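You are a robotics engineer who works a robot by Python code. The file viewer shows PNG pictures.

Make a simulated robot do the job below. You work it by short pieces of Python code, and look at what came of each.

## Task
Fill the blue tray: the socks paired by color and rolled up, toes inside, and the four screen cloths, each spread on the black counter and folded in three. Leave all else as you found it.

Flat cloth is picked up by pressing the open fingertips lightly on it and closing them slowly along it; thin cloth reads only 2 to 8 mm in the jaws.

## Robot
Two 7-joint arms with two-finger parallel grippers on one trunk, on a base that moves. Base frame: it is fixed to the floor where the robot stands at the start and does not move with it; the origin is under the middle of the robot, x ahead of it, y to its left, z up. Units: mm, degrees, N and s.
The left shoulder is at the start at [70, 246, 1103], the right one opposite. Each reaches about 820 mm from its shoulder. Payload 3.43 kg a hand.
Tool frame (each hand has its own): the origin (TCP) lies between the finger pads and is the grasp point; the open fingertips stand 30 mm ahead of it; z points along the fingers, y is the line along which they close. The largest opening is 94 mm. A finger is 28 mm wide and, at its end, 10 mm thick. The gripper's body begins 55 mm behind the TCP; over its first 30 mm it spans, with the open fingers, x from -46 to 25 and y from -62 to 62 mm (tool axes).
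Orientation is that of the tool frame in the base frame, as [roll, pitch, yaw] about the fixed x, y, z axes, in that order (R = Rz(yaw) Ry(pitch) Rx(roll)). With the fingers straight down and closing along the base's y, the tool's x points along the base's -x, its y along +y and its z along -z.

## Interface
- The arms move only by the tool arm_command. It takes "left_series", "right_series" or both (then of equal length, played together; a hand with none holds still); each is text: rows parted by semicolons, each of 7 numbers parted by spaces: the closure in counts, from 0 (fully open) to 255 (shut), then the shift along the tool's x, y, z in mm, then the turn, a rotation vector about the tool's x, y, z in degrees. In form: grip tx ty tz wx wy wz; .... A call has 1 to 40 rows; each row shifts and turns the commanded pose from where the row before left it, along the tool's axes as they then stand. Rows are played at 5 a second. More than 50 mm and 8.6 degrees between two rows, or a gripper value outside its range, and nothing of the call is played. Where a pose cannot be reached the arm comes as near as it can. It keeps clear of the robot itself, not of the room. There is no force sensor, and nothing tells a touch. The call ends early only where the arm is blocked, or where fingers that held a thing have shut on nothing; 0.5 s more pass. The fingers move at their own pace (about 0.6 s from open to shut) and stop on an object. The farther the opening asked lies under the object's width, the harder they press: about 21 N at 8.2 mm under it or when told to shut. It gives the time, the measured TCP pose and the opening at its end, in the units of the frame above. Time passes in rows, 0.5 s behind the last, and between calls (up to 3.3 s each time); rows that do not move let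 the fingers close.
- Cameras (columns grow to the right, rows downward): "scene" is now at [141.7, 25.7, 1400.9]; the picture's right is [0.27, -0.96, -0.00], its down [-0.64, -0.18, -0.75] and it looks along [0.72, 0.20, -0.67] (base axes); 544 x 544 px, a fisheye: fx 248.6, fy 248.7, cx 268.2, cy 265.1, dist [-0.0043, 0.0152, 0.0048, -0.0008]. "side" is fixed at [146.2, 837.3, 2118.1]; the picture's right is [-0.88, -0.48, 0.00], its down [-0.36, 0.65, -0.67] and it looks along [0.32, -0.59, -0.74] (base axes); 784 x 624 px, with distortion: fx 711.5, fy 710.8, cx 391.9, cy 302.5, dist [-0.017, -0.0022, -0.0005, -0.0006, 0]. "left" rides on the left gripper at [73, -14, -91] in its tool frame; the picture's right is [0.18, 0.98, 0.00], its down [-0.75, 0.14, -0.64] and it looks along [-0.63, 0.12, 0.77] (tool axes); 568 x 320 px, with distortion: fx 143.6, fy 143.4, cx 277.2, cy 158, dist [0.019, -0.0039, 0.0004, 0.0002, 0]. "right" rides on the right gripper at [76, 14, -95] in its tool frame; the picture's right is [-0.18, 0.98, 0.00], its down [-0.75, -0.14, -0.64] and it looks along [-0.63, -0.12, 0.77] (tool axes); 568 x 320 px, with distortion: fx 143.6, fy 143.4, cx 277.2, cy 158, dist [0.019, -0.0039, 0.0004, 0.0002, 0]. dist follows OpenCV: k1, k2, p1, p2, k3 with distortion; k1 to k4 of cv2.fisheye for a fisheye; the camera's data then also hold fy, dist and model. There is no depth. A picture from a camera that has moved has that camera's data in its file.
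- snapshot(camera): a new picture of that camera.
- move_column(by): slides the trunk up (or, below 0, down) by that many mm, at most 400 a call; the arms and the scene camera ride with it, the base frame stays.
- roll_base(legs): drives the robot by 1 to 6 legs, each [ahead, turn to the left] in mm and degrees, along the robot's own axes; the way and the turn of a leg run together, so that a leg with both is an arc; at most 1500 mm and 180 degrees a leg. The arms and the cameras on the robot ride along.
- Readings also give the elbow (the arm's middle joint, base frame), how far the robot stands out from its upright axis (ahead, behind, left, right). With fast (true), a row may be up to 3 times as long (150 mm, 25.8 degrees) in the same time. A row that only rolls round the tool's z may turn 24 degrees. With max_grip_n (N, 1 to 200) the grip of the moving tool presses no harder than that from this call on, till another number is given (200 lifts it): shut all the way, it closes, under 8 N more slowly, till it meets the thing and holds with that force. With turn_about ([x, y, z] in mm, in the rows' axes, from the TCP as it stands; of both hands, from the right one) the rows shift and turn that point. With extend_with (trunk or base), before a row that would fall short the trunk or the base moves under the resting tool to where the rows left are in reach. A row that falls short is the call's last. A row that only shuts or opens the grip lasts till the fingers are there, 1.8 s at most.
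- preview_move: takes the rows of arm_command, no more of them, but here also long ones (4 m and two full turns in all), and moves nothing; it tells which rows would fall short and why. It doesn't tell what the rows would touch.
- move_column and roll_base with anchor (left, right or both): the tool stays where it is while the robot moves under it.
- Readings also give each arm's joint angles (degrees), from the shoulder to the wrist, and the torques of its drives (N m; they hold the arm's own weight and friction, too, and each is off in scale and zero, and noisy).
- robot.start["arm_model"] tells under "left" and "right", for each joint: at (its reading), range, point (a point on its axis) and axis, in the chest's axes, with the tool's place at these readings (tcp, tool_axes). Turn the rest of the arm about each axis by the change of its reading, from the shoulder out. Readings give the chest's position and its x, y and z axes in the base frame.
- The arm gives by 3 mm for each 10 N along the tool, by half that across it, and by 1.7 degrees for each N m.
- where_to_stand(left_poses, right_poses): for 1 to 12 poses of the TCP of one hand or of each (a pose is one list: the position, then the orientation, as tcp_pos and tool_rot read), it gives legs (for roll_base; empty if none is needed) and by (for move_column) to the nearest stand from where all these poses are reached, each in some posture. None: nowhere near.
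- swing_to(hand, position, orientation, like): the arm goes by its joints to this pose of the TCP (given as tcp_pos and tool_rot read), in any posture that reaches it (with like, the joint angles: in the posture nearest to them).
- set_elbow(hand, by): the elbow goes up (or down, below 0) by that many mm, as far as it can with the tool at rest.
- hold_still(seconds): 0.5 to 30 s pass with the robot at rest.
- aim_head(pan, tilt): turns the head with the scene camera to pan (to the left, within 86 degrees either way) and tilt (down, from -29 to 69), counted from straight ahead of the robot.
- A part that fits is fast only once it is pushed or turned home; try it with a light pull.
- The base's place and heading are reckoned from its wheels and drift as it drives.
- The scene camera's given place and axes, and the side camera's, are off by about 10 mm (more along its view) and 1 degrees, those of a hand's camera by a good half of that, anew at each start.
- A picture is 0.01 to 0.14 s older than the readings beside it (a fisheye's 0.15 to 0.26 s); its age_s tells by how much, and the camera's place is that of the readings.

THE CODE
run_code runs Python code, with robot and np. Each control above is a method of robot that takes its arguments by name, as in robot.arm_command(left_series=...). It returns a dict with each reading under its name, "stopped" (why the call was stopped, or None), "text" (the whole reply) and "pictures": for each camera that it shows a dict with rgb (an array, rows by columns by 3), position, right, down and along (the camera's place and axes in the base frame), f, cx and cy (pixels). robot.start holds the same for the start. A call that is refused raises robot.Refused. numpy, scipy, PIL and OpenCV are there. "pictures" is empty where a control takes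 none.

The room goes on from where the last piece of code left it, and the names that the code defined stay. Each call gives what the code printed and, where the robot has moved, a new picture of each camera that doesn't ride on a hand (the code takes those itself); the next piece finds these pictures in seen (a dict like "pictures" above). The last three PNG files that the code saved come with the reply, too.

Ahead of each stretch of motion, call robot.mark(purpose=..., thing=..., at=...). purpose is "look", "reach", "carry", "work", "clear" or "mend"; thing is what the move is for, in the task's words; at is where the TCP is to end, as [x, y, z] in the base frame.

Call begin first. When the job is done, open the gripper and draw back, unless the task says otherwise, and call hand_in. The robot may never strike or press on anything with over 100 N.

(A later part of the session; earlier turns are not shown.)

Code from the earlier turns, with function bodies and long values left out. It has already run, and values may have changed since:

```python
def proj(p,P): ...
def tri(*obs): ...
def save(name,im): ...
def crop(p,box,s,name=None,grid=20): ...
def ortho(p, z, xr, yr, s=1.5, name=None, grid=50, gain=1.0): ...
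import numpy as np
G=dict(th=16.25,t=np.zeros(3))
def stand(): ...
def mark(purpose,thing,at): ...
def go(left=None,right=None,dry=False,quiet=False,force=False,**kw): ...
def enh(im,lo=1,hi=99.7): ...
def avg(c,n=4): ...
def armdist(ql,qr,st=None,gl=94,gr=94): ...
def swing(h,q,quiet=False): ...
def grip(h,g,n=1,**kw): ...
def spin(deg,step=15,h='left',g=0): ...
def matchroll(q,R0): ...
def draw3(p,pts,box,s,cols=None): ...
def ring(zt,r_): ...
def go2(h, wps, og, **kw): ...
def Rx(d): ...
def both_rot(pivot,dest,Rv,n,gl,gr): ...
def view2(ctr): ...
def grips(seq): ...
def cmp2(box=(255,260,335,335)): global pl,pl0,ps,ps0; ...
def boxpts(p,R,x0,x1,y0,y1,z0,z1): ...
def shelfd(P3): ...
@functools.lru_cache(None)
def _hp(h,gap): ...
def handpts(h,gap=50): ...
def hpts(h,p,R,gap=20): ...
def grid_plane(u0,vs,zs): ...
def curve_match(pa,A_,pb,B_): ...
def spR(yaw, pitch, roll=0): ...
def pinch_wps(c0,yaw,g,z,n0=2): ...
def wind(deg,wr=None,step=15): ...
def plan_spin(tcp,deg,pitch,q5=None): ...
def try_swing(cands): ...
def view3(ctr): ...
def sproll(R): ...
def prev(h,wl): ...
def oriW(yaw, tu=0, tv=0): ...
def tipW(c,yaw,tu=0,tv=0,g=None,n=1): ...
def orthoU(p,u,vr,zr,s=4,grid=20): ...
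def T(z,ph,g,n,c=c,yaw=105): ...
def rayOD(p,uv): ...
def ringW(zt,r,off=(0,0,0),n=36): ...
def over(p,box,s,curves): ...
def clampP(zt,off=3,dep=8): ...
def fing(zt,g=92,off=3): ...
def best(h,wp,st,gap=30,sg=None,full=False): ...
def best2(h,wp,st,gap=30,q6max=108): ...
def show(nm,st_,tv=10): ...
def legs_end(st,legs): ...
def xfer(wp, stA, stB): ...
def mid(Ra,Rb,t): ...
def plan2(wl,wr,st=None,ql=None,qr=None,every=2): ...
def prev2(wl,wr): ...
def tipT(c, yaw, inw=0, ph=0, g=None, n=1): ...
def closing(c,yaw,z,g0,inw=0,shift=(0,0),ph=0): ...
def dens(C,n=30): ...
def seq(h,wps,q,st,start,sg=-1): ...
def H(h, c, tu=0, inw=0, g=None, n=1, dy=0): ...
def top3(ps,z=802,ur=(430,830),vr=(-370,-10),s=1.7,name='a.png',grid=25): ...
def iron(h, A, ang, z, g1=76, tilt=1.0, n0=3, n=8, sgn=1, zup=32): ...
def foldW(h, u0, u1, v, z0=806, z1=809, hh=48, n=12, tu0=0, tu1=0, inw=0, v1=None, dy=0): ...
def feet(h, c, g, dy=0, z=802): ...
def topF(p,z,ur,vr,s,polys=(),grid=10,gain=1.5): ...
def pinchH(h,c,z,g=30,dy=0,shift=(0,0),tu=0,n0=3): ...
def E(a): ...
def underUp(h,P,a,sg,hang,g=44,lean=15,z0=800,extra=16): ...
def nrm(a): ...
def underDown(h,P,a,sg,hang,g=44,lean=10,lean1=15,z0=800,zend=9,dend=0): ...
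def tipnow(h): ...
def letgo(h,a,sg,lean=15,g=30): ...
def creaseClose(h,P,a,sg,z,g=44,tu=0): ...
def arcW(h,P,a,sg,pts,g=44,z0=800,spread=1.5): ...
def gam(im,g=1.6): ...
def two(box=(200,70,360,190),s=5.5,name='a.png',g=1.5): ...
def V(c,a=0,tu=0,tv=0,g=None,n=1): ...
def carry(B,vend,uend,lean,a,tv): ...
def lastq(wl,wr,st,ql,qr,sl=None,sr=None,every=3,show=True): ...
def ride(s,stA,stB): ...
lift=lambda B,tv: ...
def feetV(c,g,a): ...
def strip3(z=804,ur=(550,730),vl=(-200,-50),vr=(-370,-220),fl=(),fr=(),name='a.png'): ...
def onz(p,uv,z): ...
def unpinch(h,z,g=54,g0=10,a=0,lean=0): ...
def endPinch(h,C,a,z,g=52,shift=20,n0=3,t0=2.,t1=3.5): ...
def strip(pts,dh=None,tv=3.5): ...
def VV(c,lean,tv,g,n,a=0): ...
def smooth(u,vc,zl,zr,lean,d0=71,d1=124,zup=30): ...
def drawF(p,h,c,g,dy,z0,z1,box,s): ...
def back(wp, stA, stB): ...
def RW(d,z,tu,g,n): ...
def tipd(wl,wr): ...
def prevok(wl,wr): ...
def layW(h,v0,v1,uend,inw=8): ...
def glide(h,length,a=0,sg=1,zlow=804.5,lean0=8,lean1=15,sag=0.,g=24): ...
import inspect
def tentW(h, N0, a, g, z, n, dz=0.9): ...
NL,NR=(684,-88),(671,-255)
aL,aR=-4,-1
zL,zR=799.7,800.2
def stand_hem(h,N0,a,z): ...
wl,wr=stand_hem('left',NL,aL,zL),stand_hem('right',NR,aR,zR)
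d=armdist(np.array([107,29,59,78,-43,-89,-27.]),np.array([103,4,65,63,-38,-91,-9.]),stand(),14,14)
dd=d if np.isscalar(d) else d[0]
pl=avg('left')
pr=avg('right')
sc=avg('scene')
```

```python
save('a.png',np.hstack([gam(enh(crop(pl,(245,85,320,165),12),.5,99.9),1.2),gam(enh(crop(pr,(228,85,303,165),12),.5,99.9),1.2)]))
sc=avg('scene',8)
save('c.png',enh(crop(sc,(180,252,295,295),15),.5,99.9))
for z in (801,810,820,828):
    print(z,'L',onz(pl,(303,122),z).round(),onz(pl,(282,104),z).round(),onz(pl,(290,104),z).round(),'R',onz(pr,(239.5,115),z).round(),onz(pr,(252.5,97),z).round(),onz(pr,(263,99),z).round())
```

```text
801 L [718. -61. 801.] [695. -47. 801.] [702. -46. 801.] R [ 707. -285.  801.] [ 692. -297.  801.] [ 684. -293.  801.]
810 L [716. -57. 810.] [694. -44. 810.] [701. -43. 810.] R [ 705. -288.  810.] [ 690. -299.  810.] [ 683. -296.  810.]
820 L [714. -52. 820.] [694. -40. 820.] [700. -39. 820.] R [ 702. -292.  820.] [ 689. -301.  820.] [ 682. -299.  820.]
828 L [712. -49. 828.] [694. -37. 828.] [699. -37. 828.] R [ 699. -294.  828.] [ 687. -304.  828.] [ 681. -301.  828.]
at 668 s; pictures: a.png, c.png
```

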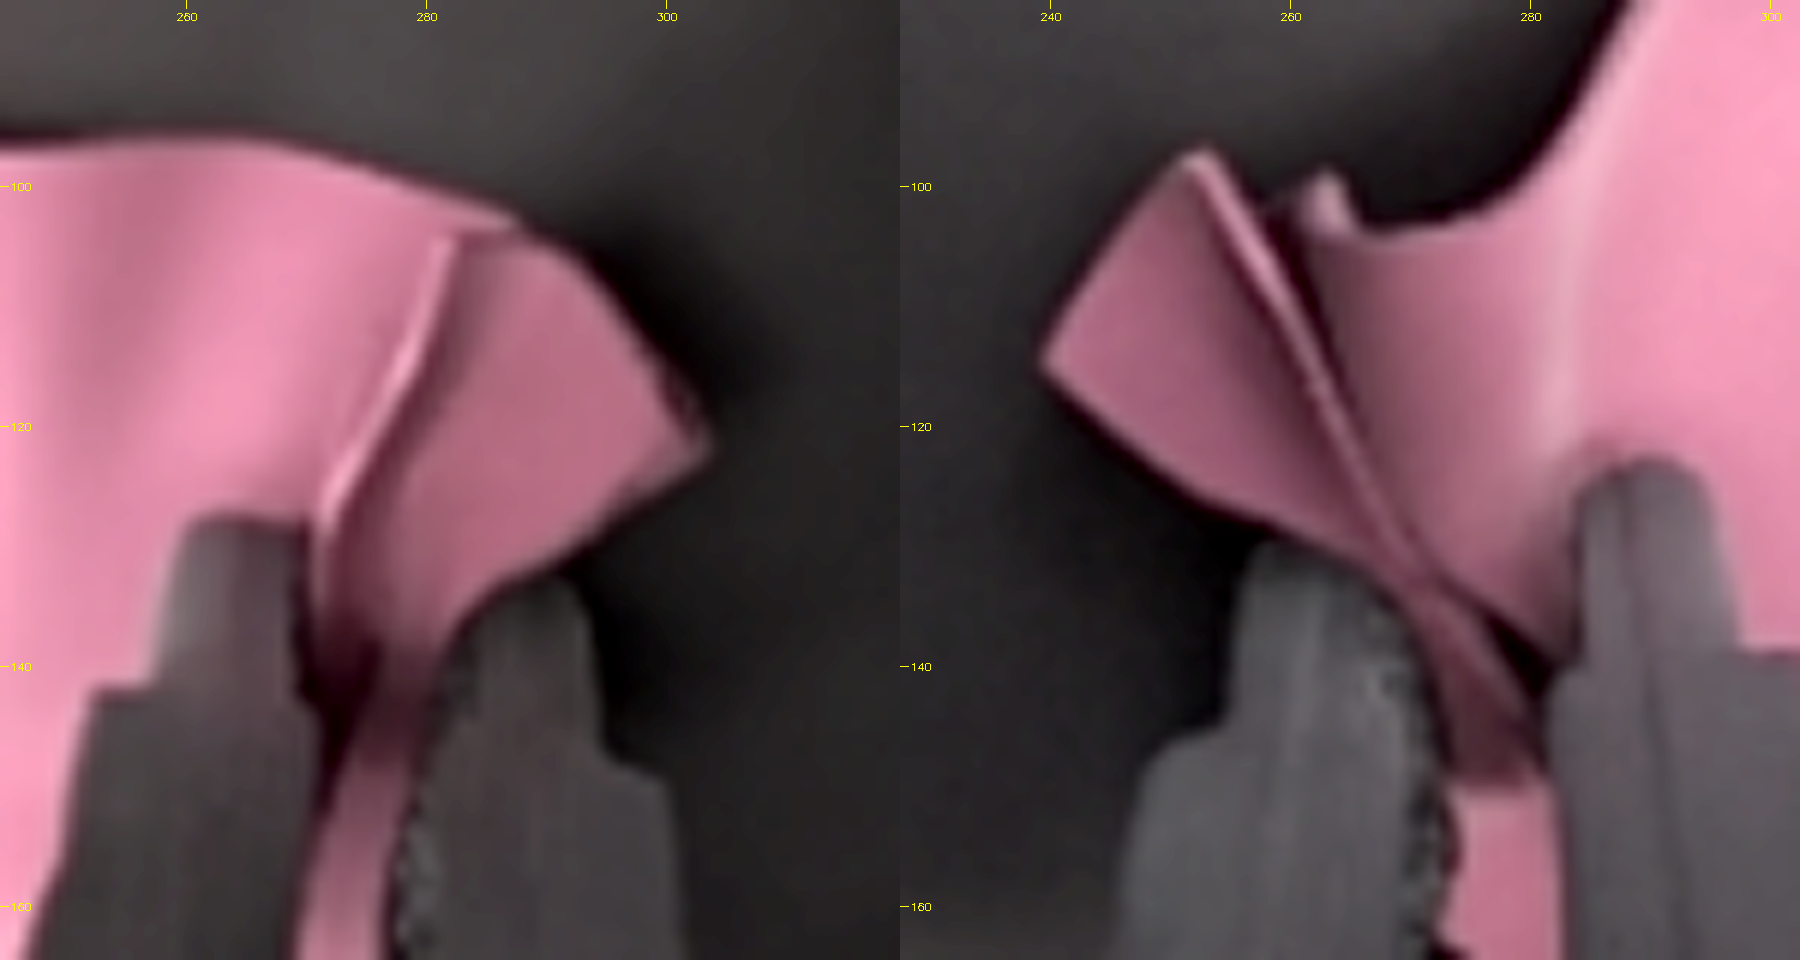

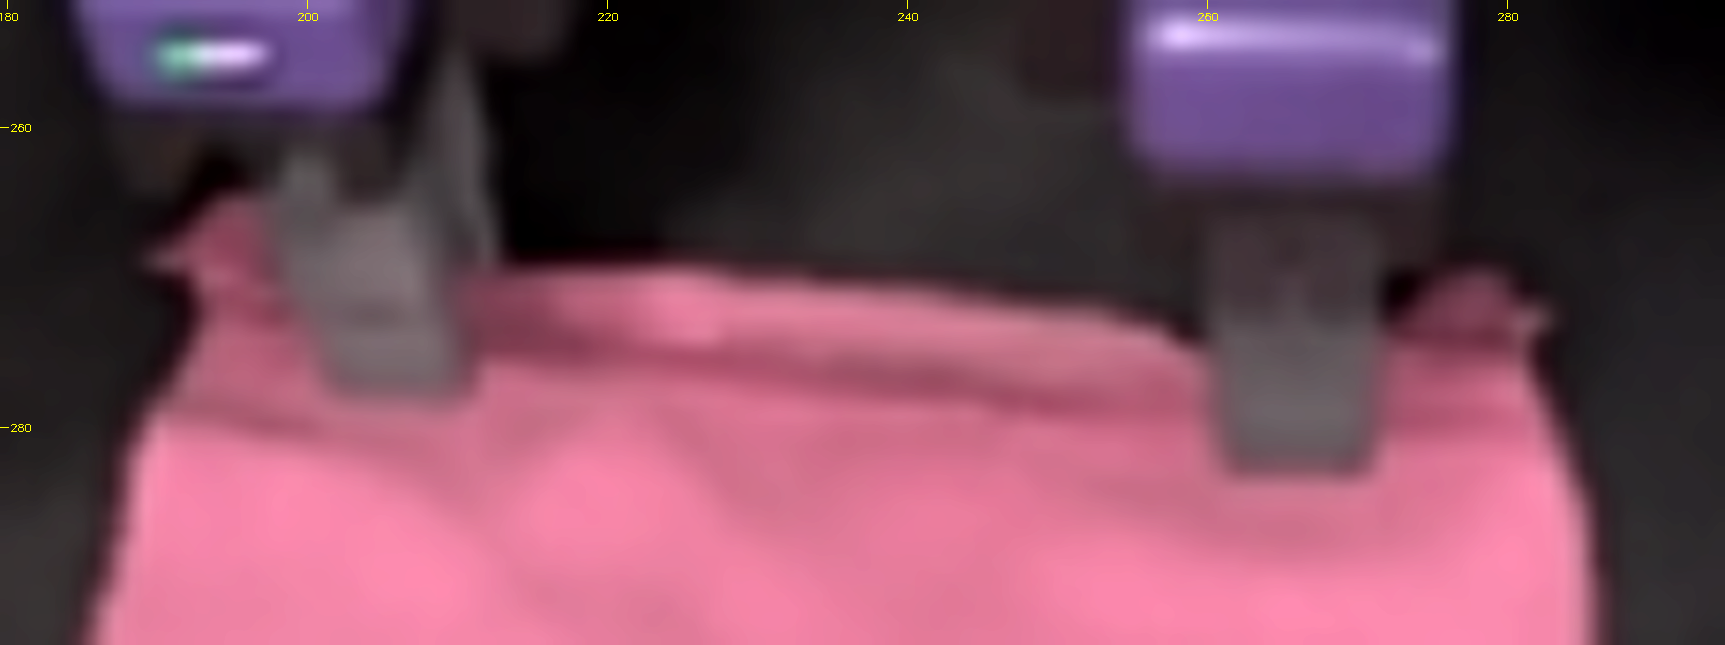

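```python
print('R corner',tri((pr,(239.5,115)),(sc,(278.7,269.8))),'R apex',tri((pr,(252.5,97)),(sc,(282.5,272.5))))
print('L corner',tri((pl,(303,122)),(sc,(195,265))),'L apex',tri((pl,(282,104)),(sc,(189.5,268.7))))
for P in ([707,-285,801],[705,-288,810],[702,-292,820],[692,-297,801],[690,-299,810],[689,-301,820],[718,-61,801],[716,-57,810],[714,-52,820],[695,-47,801],[694,-44,810],[694,-40,820]): print(P,proj(sc,np.array([P],float)).round(1))
sd=avg('side'); save('b.png',enh(crop(sd,(310,350,390,440),11),.5,99.9))
```

```text
R corner (array([ 705.1, -287.5,  806.1]), [1.1, 1.1]) R apex (array([ 690.4, -298.7,  810.4]), [0.4, 0.4])
L corner (array([712. , -51.5, 818.1]), [2.5, 2.5]) L apex (array([693.2, -39. , 821.2]), [1.0, 1.0])
[707, -285, 801] [[277.4 270.2]]
[705, -288, 810] [[278.6 268.6]]
[702, -292, 820] [[280.2 267. ]]
[692, -297, 801] [[281.9 274.3]]
[690, -299, 810] [[282.7 272.8]]
[689, -301, 820] [[283.6 270.6]]
[718, -61, 801] [[200.2 266.7]]
[716, -57, 810] [[198.2 265.2]]
[714, -52, 820] [[195.7 263.3]]
[695, -47, 801] [[194.1 272.7]]
[694, -44, 810] [[192.4 270.9]]
[694, -40, 820] [[190.3 268.5]]
at 668 s; pictures: b.png
```

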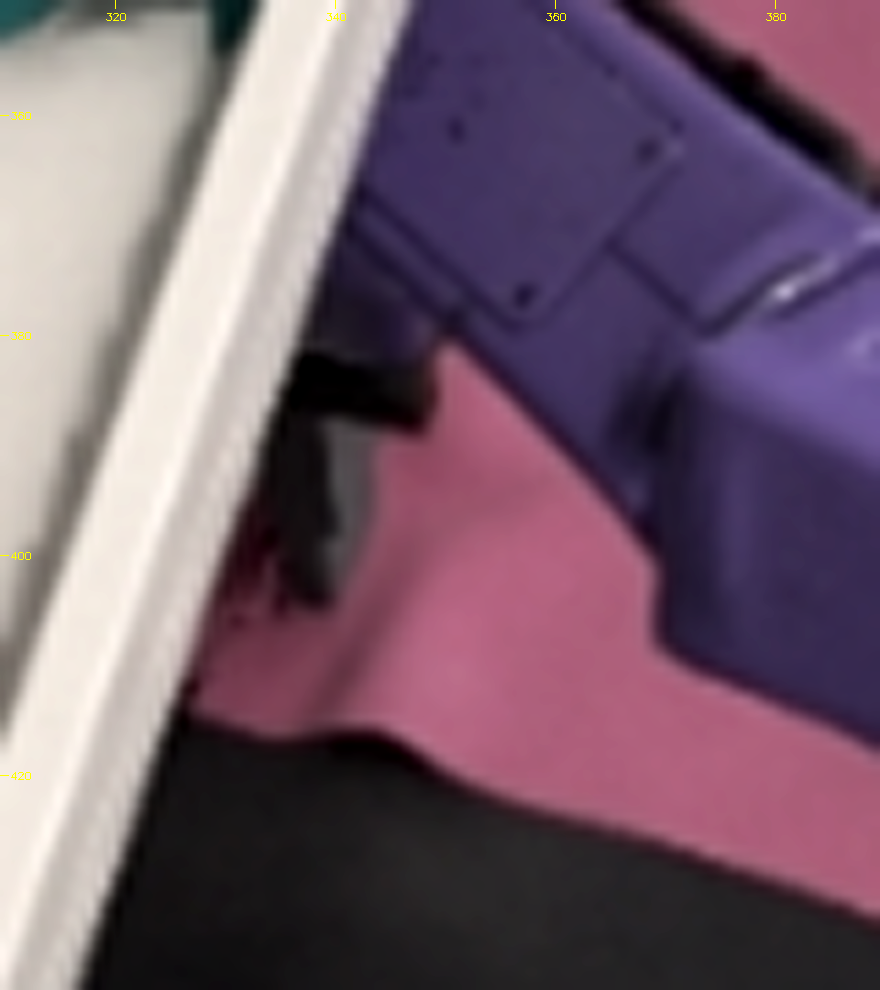

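```python
for z in (801,810,820,828): print(z,[onz(sc,uv,z).round() for uv in((240,271),(240,275.5),(240,278),(218,269.5),(218,274),(255,273),(255,278))])
for h,p in(('left',pl),('right',pr)):
    t=tipnow(h); s=1 if h=='left' else -1
    for du in(-6.5,6.5):
        print(h,du,[ (dv,dz,tuple(proj(p,np.array([[t[0]+du,t[1]+s*dv,800+dz]]))[0].round())) for dv in(14,0,-14) for dz in(0,12,24)])
pl=avg('left',8);pr=avg('right',8)
save('a.png',np.hstack([gam(enh(crop(pl,(255,115,300,200),14),.2,99.9),1.9),gam(enh(crop(pr,(255,115,300,200),14),.2,99.9),1.9)]))
```

```text
801 [array([ 703., -180.,  801.]), array([ 687., -181.,  801.]), array([ 678., -182.,  801.]), array([ 708., -116.,  801.]), array([ 691., -118.,  801.]), array([ 696., -222.,  801.]), array([ 678., -223.,  801.])]
810 [array([ 695., -181.,  810.]), array([ 679., -183.,  810.]), array([ 670., -183.,  810.]), array([ 700., -118.,  810.]), array([ 684., -121.,  810.]), array([ 689., -223.,  810.]), array([ 671., -224.,  810.])]
820 [array([ 687., -183.,  820.]), array([ 671., -184.,  820.]), array([ 662., -185.,  820.]), array([ 691., -121.,  820.]), array([ 675., -124.,  820.]), array([ 680., -224.,  820.]), array([ 663., -225.,  820.])]
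828 [array([ 680., -184.,  828.]), array([ 664., -186.,  828.]), array([ 656., -186.,  828.]), array([ 684., -124.,  828.]), array([ 668., -126.,  828.]), array([ 673., -225.,  828.]), array([ 656., -225.,  828.])]
left -6.5 [(14, 0, (np.float64(268.0), np.float64(129.0))), (14, 12, (np.float64(267.0), np.float64(135.0))), (14, 24, (np.float64(266.0), np.float64(142.0))), (0, 0, (np.float64(267.0), np.float64(140.0))), (0, 12, (np.float64(266.0), np.float64(147.0))), (0, 24, (np.float64(265.0), np.float64(154.0))), (-14, 0, (np.float64(266.0), np.float64(150.0))), (-14, 12, (np.float64(265.0), np.float64(157.0))), (-14, 24, (np.float64(264.0), np.float64(164.0)))]
left 6.5 [(14, 0, (np.float64(281.0), np.float64(131.0))), (14, 12, (np.float64(280.0), np.float64(137.0))), (14, 24, (np.float64(280.0), np.float64(144.0))), (0, 0, (np.float64(279.0), np.float64(142.0))), (0, 12, (np.float64(278.0), np.float64(148.0))), (0, 24, (np.float64(278.0), np.float64(155.0))), (-14, 0, (np.float64(277.0), np.float64(152.0))), (-14, 12, (np.float64(277.0), np.float64(158.0))), (-14, 24, (np.float64(276.0), np.float64(166.0)))]
right -6.5 [(14, 0, (np.float64(283.0), np.float64(122.0))), (14, 12, (np.float64(284.0), np.float64(129.0))), (14, 24, (np.float64(286.0), np.float64(136.0))), (0, 0, (np.float64(286.0), np.float64(135.0))), (0, 12, (np.float64(287.0), np.float64(142.0))), (0, 24, (np.float64(288.0), np.float64(150.0))), (-14, 0, (np.float64(288.0), np.float64(147.0))), (-14, 12, (np.float64(289.0), np.float64(154.0))), (-14, 24, (np.float64(291.0), np.float64(162.0)))]
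right 6.5 [(14, 0, (np.float64(269.0), np.float64(125.0))), (14, 12, (np.float64(270.0), np.float64(132.0))), (14, 24, (np.float64(270.0), np.float64(139.0))), (0, 0, (np.float64(273.0), np.float64(138.0))), (0, 12, (np.float64(273.0), np.float64(145.0))), (0, 24, (np.float64(273.0), np.float64(153.0))), (-14, 0, (np.float64(276.0), np.float64(149.0))), (-14, 12, (np.float64(276.0), np.float64(156.0))), (-14, 24, (np.float64(277.0), np.float64(165.0)))]
at 668 s; pictures: a.png
```

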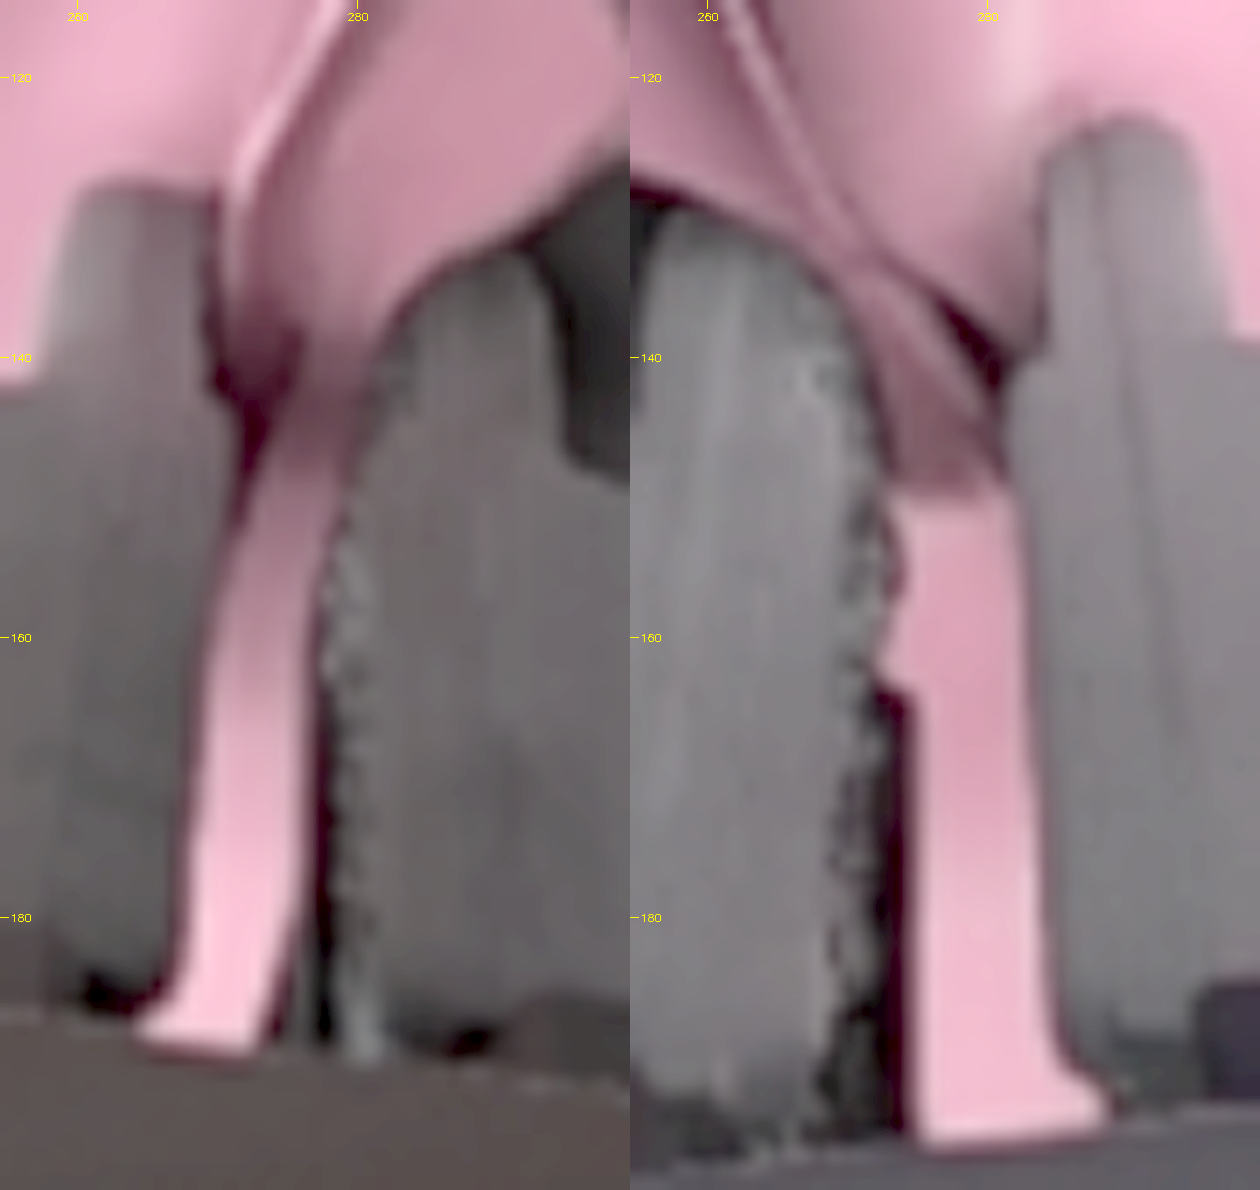

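```python
def tipover(h,N0,a):
    s=1 if h=='left' else -1; N=np.array(N0,float)+nrm(a)*s*3; e=E(a); z=799.9 if h=='left' else 800.5
    W=lambda d,g,t,zf,n,gc=None: H(h,(*(N+e*(d+g/2)),zf+(g/2+10)*np.sin(np.radians(abs(t)))),t,0,g if gc is None else gc,n,a)
    return [H(h,(*(np.array(N0)+e*3),z+.3),-3,0,0,2,a),W(1,4,-11,z+.5,4,0),W(5,18,-12,z+.8,2),W(10,46,-12,z+1,3)]
wl,wr=tipover('left',NL,aL),tipover('right',NR,aR)
print(go(left=wl,right=wr,dry=True)); prevok(wl,wr)
```

```text
left step [7.3 2. ] added 0 left rows 11 bad [] clear (('wall', 8), 10) margin 40.0 J2 maxdq 3.0 qend [ 102.   17.   59.   53.  -25. -105.  -32.] elb [ 464.   46. 1090.]
right step [7.3 2. ] added 0 right rows 11 bad [] clear (('wall', 21), 10) margin 13.0 J2 maxdq 5.0 qend [  95.  -10.   64.   29.  -20. -112.  -17.] elb [ 464. -432. 1058.]
True
every row is in reach
at 668 s; pictures: scene, side
```

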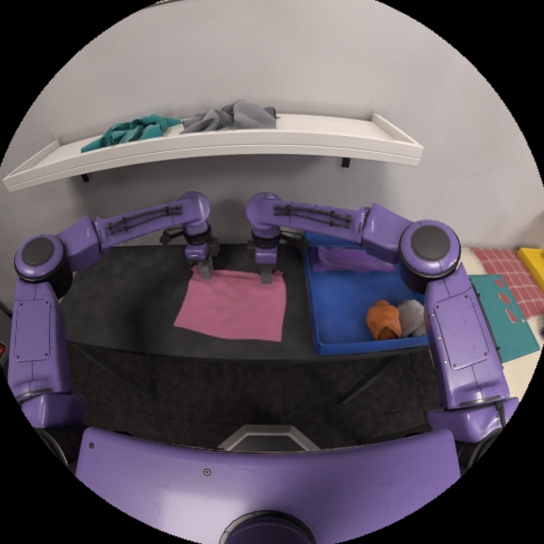

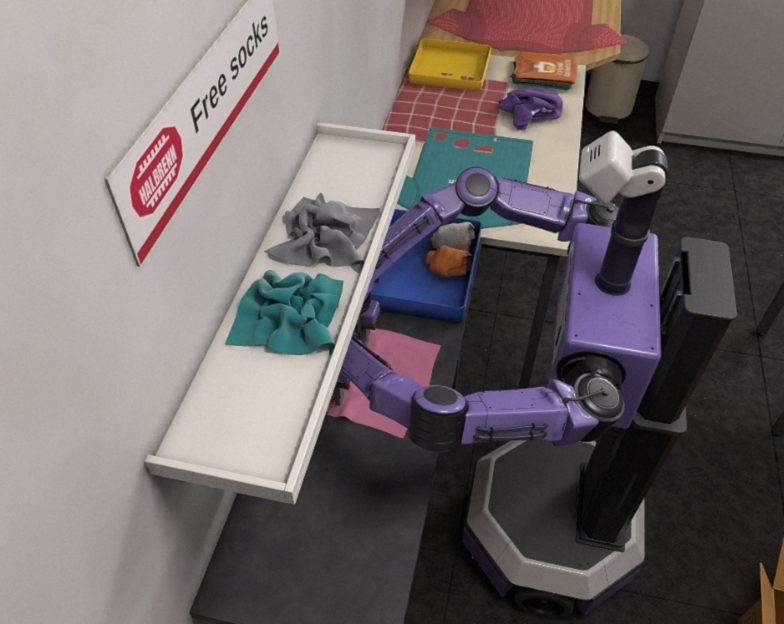

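```python
def tipover(h,N0,a):
    s=1 if h=='left' else -1; N=np.array(N0,float)+nrm(a)*s*3; e=E(a); z=799.9 if h=='left' else 800.5
    W=lambda d,g,t,zf,n,gc=None: H(h,(*(N+e*(d+g/2)),zf+(g/2+10)*np.sin(np.radians(abs(t)))),t,0,g if gc is None else gc,n,a)
    return [H(h,(*(np.array(N0)+e*3),z+.3),-3,0,0,2,a),W(1,4,-10,z+.5,4,0),W(4,16,-10,z+.8,2),W(8,40,-9,z+1.5,3)]
wl,wr=tipover('left',NL,aL),tipover('right',NR,aR)
print(go(left=wl,right=wr,dry=True))
go(left=wl[:2],right=wr[:2])
pl=avg('left');pr=avg('right');sc=avg('scene')
two((220,75,330,175),8.4,g=1.3)
save('c.png',enh(crop(sc,(180,252,295,295),15),.5,99.9))
```

```text
left step [6.  1.8] added 0 left rows 11 bad [] clear (('wall', 25), 10) margin 44.0 J2 maxdq 3.0 qend [ 104.   21.   59.   61.  -30. -100.  -31.] elb [ 458.   65. 1098.]
right step [6.  1.8] added 0 right rows 11 bad [] clear (('wall', 38), 10) margin 19.0 J2 maxdq 3.0 qend [  98.   -4.   65.   42.  -26. -104.  -15.] elb [ 469. -460. 1073.]
True
t 669.2 stand [ 1.137e+02 -2.608e+02  1.000e-01  1.045e+03]
left [692.  -86.9 831.2] ypr [-94.1   0.4  -9.8] gap 4.9 dcmd [-0.4 -1.3 -0.8] q [105.  26.  60.  70. -33. -98. -28.] ('wall', 47, array([ 450.,   88., 1101.]))
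right [ 679.1 -255.7  832. ] ypr [88.8  0.4  9.9] gap 6.8 dcmd [-0.   2.4 -0.6] q [101.   0.  63.  53. -26. -99. -12.] ('wall', 59, array([ 470., -481., 1088.]))
at 669 s; pictures: scene, side, a.png, c.png
```

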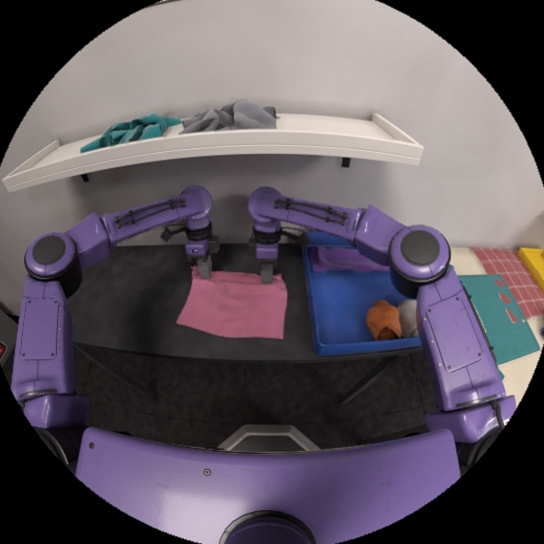

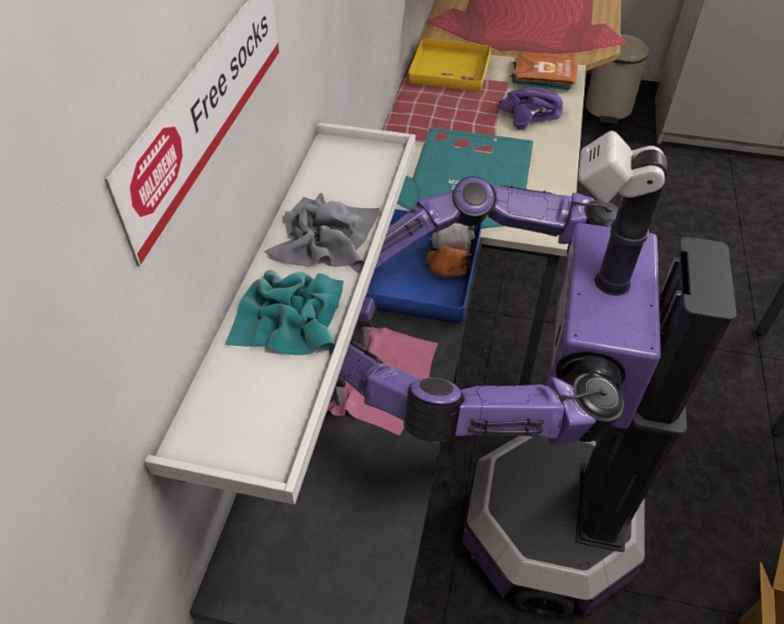

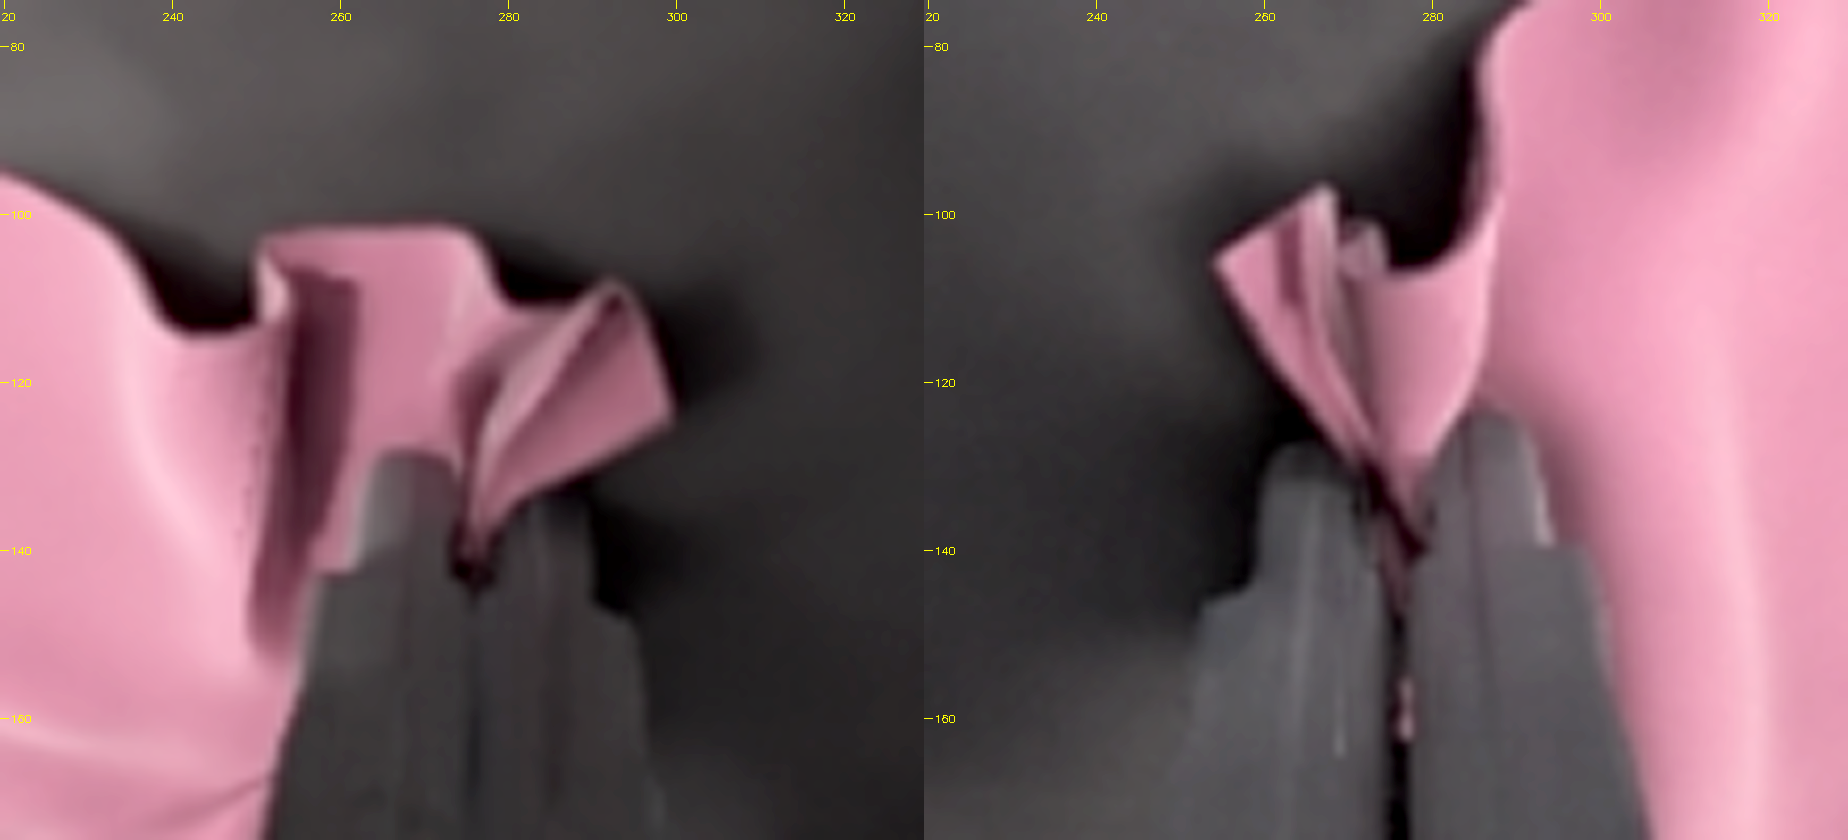

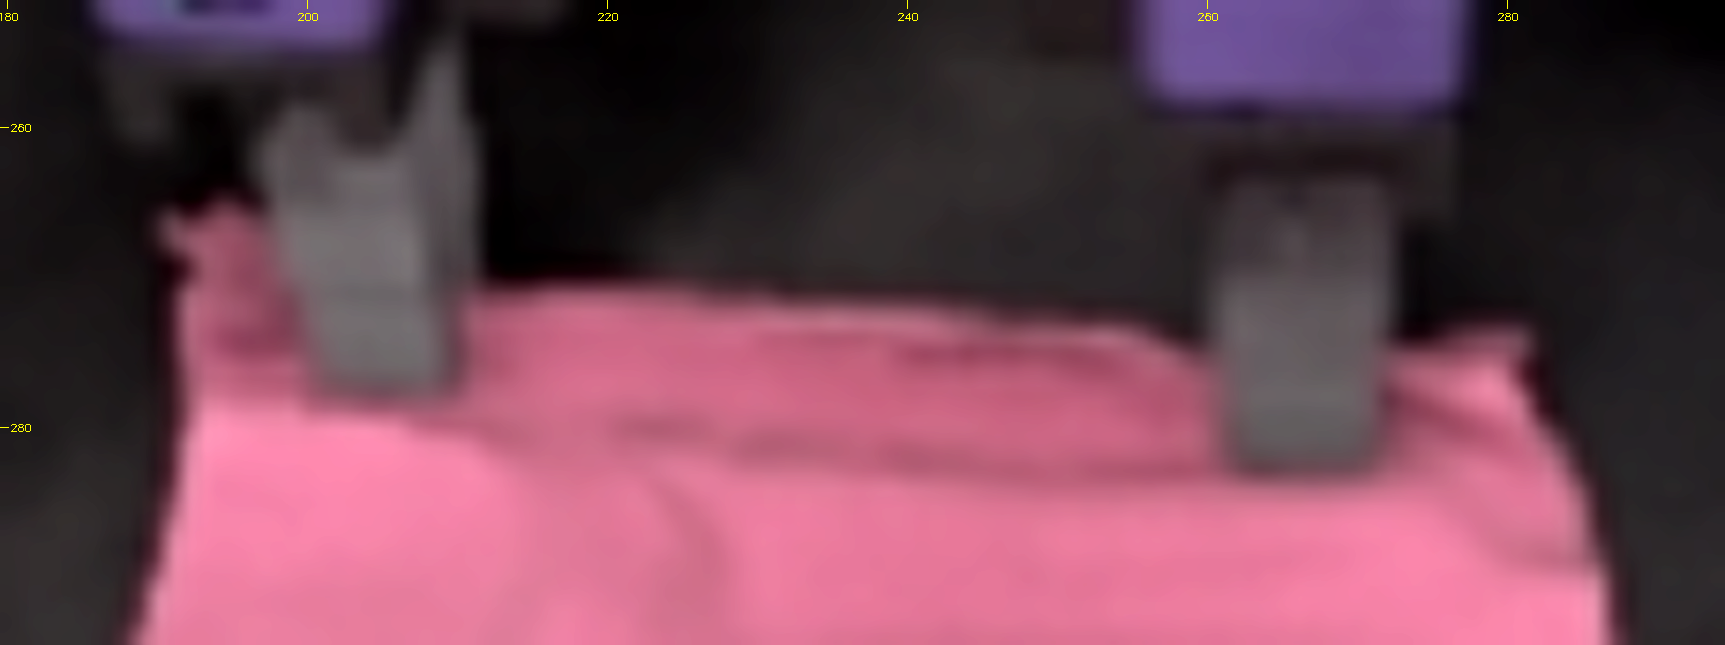

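```python
wl2=[H('left',(*(np.array(NL)+E(aL)*(3+8)),799.9+.8+18*np.sin(np.radians(10))),-10,0,16,2,aL),H('left',(*(np.array(NL)+E(aL)*(6+20)),799.9+1.5+30*np.sin(np.radians(9))),-9,0,40,3,aL)]
wr2=[H('right',(*(np.array(NR)+E(aR)*(3+8)),800.5+.8+18*np.sin(np.radians(10))),-10,0,16,2,aR),H('right',(*(np.array(NR)+E(aR)*(6+20)),800.5+1.5+30*np.sin(np.radians(9))),-9,0,40,3,aR)]
go(left=wl2,right=wr2)
pl=avg('left');pr=avg('right');sc=avg('scene')
two((210,70,340,195),7.1,g=1.3)
save('c.png',enh(crop(sc,(175,252,295,345),10),.5,99.9))
```

```text
t 670.7 stand [ 113.5 -261.     0.  1044.9]
left [715.  -89.3 834.7] ypr [-94.   -0.   -9.1] gap 40.0 dcmd [ 0.4  0.8 -1. ] q [ 103.   21.   61.   61.  -31. -100.  -30.] ('wall', 26, array([ 458.,   67., 1095.]))
right [ 701.5 -255.   835.8] ypr [89.2 -0.   9.2] gap 39.7 dcmd [-0.2  0.6 -0.5] q [  99.   -5.   63.   42.  -24. -103.  -16.] ('wall', 39, array([ 469., -457., 1076.]))
at 671 s; pictures: scene, side, a.png, c.png
```

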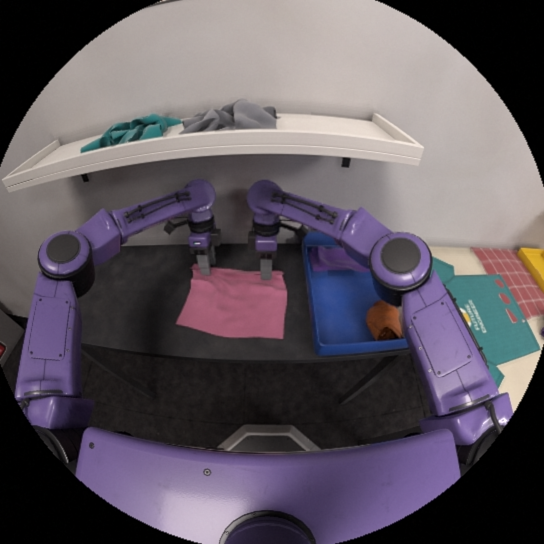

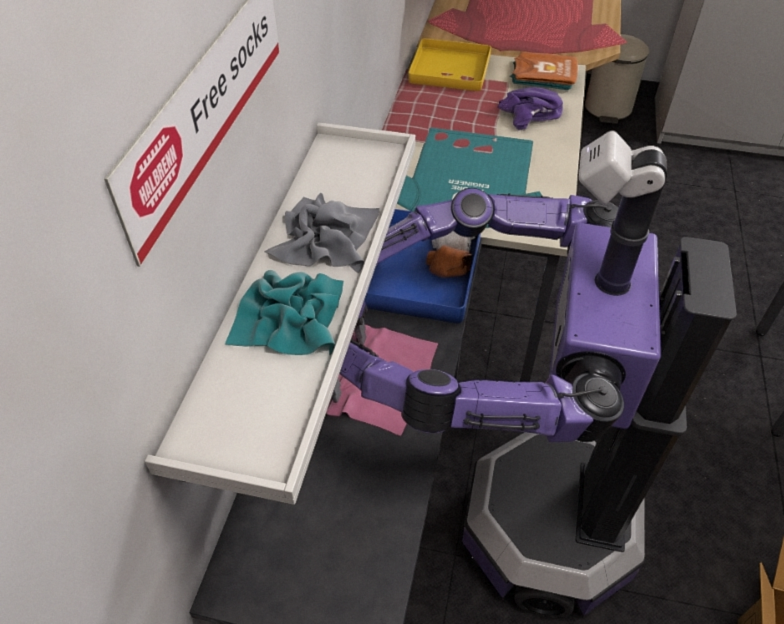

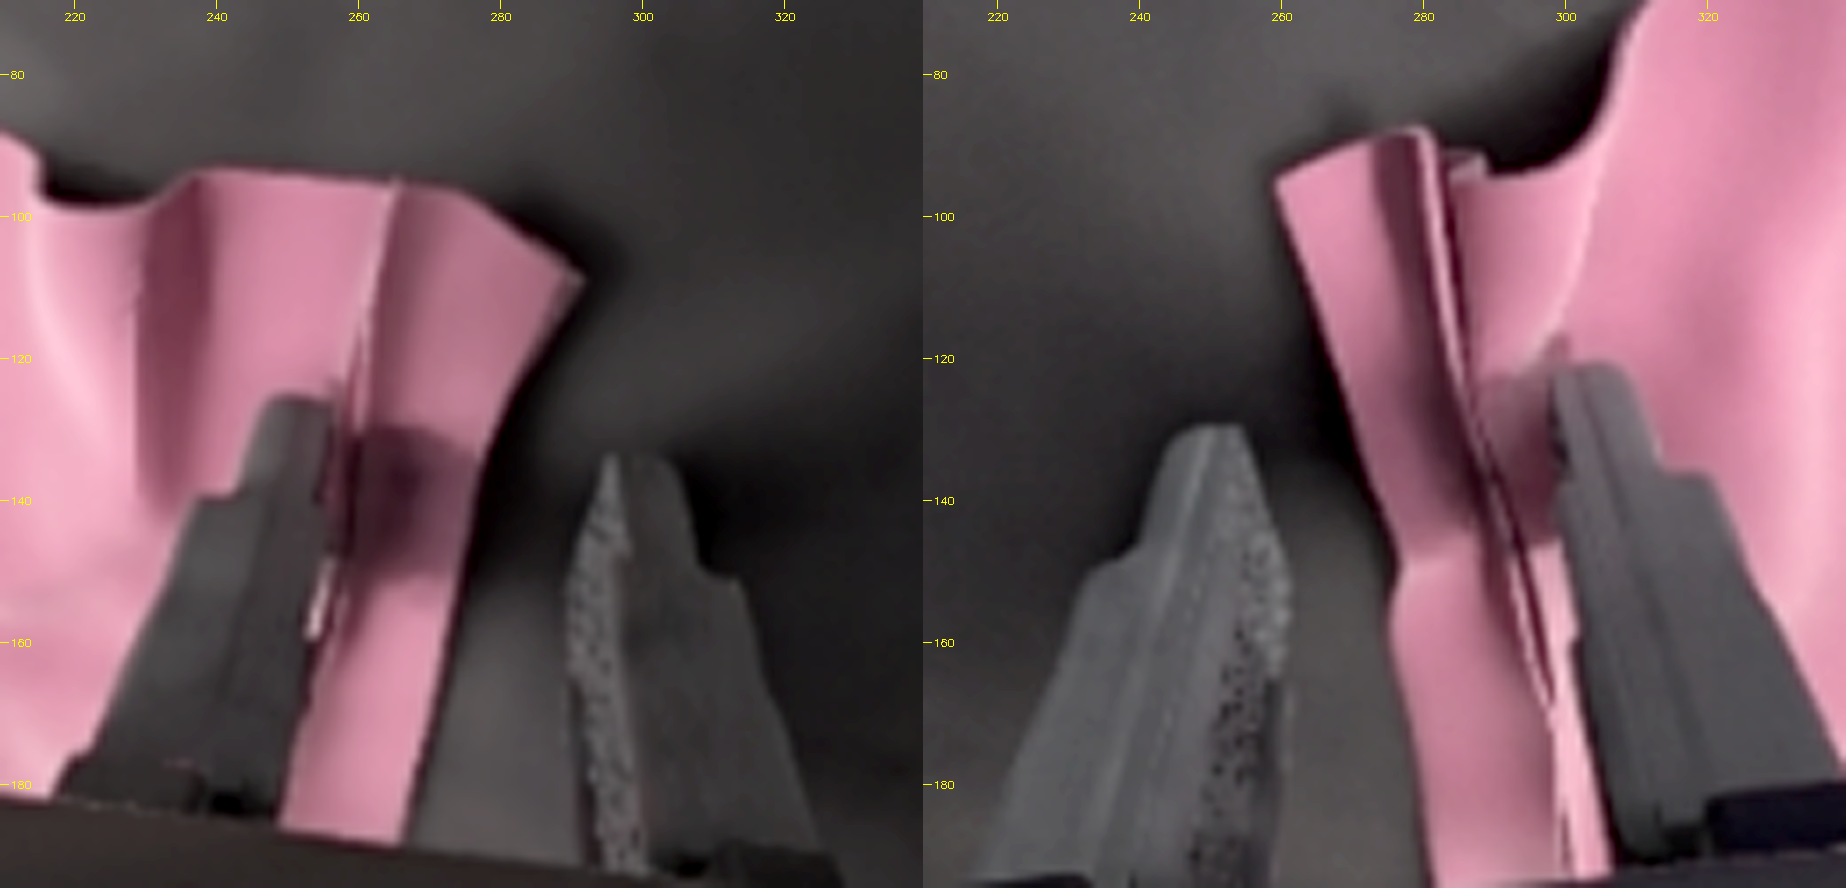

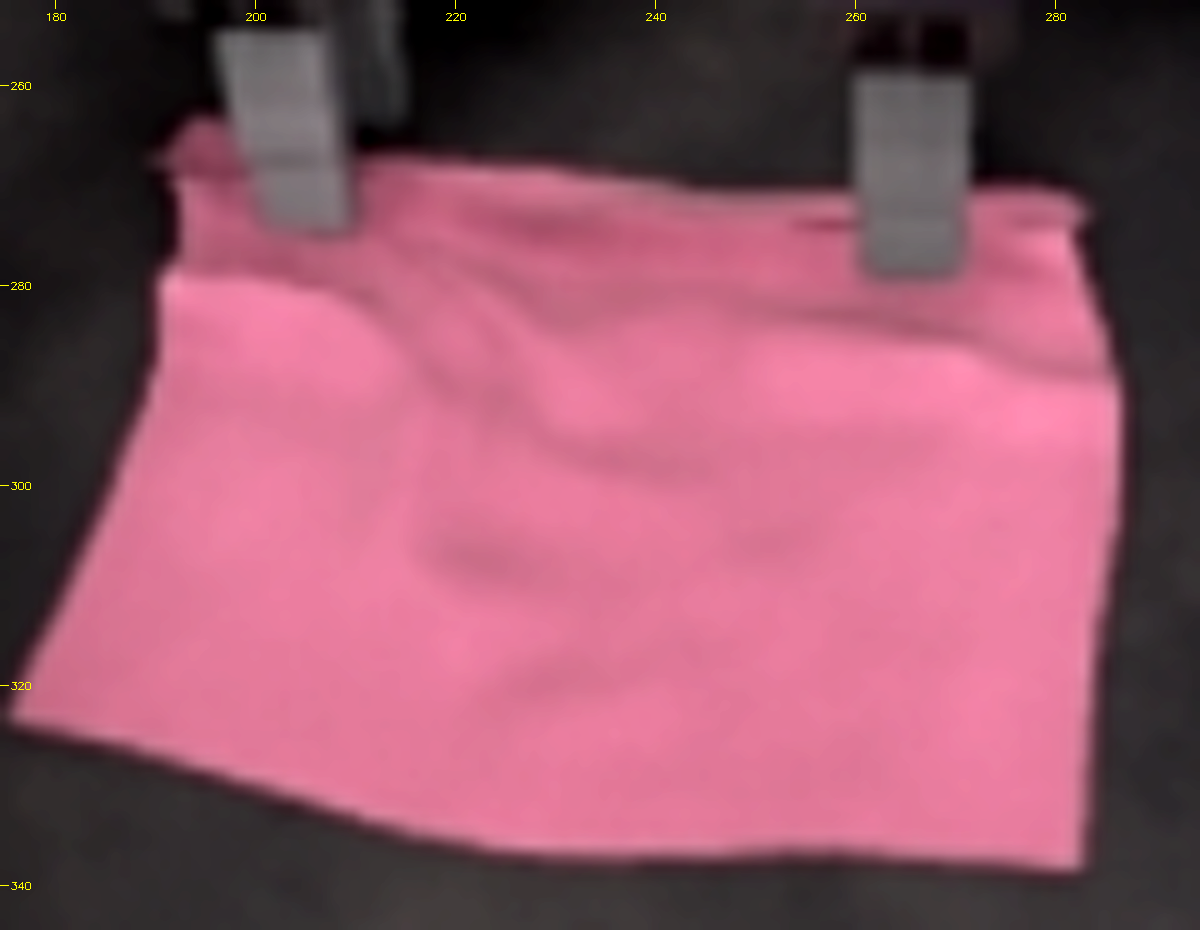

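```python
for z in (802,808): print(z,[onz(pl,uv,z).round() for uv in((291,109),(279,128),(276,140),(273,155),(268,180))],[onz(pr,uv,z).round() for uv in((259,94),(268,120),(274,140),(276,160),(280,185))])
print([onz(sc,uv,802).round() for uv in((176,323),(225,336),(283,338),(215,267.3),(240,269.5),(258,270),(278,270))])
save('a.png',np.hstack([topF(pl,803,(630,750),(-160,-30),6,gain=1.0),topF(pr,803,(630,750),(-320,-190),6,gain=1.0)]))
```

```text
802 [array([723., -52., 802.]), array([714., -74., 802.]), array([713., -89., 802.]), array([ 712., -111.,  802.]), array([ 710., -157.,  802.])] [array([ 705., -297.,  802.]), array([ 703., -273.,  802.]), array([ 702., -251.,  802.]), array([ 705., -225.,  802.]), array([ 709., -182.,  802.])]
808 [array([723., -50., 808.]), array([715., -71., 808.]), array([713., -85., 808.]), array([ 713., -106.,  808.]), array([ 711., -150.,  808.])] [array([ 705., -298.,  808.]), array([ 703., -276.,  808.]), array([ 702., -255.,  808.]), array([ 705., -230.,  808.]), array([ 709., -189.,  808.])]
[array([529., -32., 802.]), array([ 501., -160.,  802.]), array([ 499., -295.,  802.]), array([ 716., -106.,  802.]), array([ 708., -180.,  802.]), array([ 707., -231.,  802.]), array([ 707., -287.,  802.])]
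at 671 s; pictures: a.png
```

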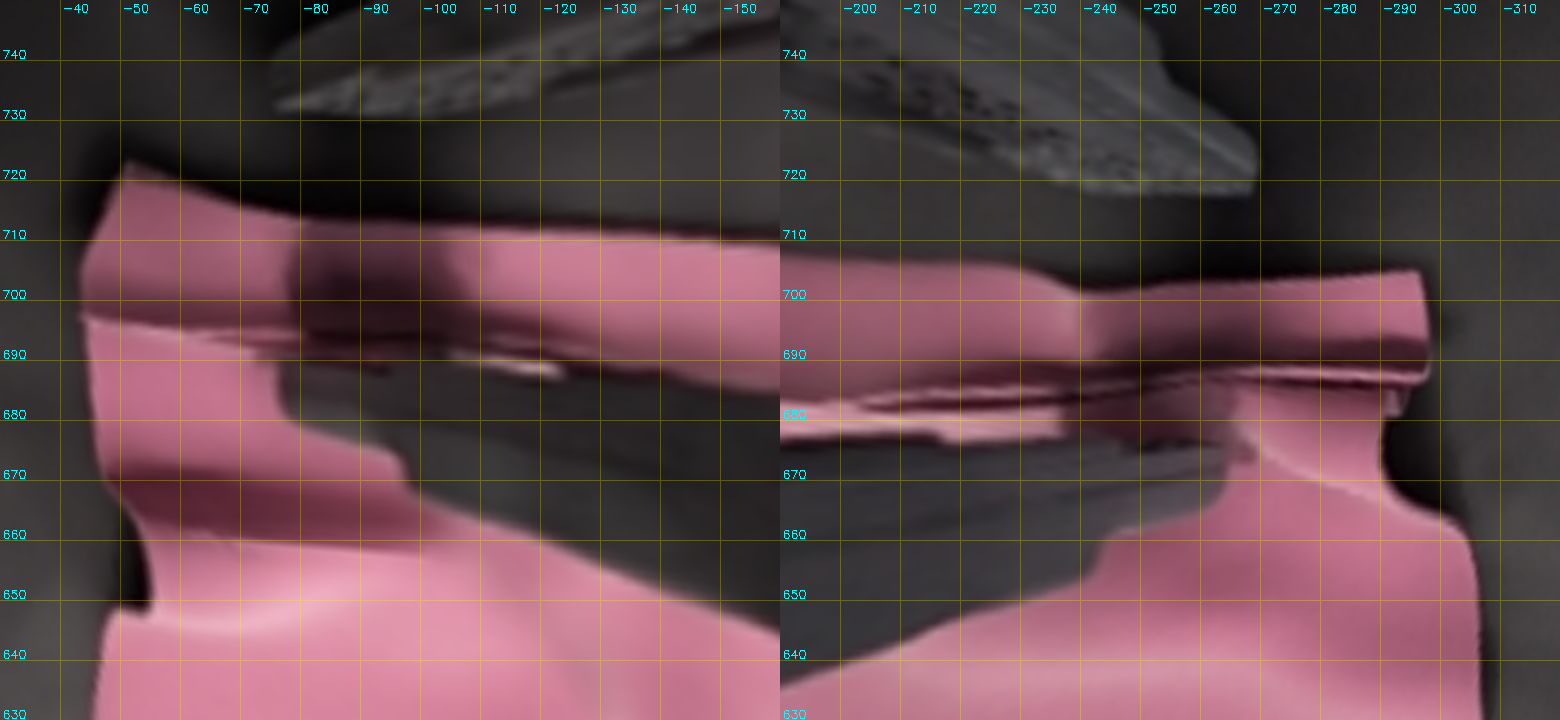

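```python
def nearW(h,N,v,z,t,g,n,a):
    # near finger's inner face at u=N, its tip at z
    return H(h,(N+g/2,v,z+(g/2+5)*np.sin(np.radians(t))),t,0,g,n,a)
wl=[nearW('left',700,-90,809,-4,42,2,aL),nearW('left',710,-90,804,2,44,3,aL),H('left',(718,-88,815),2,0,46,2,aL),H('left',(671,-78,818),0,0,46,4,aL)]
wr=[nearW('right',689,-255,809.5,-4,42,2,aR),nearW('right',701,-255,804.5,2,44,3,aR),H('right',(709,-257,815),2,0,46,2,aR),H('right',(664,-268,818),0,0,46,4,aR)]
print(go(left=wl,right=wr,dry=True))
mark('mend','pink screen cloth (far hem still folded back)',(668,-170,848))
go(left=wl,right=wr)
pl=avg('left');pr=avg('right');sc=avg('scene')
save('a.png',np.hstack([topF(pl,802,(610,770),(-170,-20),6,gain=1.0),topF(pr,802,(610,770),(-330,-180),6,gain=1.0)]))
two((210,70,340,195),7.1,'b.png',g=1.3)
save('c.png',enh(crop(sc,(175,252,295,345),10),.5,99.9))
```

```text
left step [14.2  2.5] added 0 left rows 11 bad [] clear (('wall', 31), 0) margin 45.0 J2 maxdq 4.0 qend [110.  36.  61.  88. -46. -89. -23.] elb [ 423.  133. 1118.]
right step [13.7  2.5] added 0 right rows 11 bad [] clear (('wall', 43), 0) margin 19.0 J2 maxdq 5.0 qend [110.   7.  60.  73. -37. -85.  -9.] elb [ 461. -519. 1131.]
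True
t 673.6 stand [ 113.6 -261.     0.  1044.8]
left [670.9 -77.2 846.7] ypr [-94.   -0.1   0.1] gap 45.9 dcmd [-0.1  0.8 -1.3] q [111.  35.  59.  88. -46. -88. -23.] ('rimF', 70, array([ 422.,  132., 1122.]))
right [ 664.2 -267.7  847.6] ypr [89.1  0.1 -0.1] gap 45.9 dcmd [ 0.2  0.3 -0.4] q [110.   8.  60.  74. -38. -85.  -9.] ('rimF', 60, array([ 462., -520., 1130.]))
at 674 s; pictures: scene, side, a.png, b.png, c.png
```

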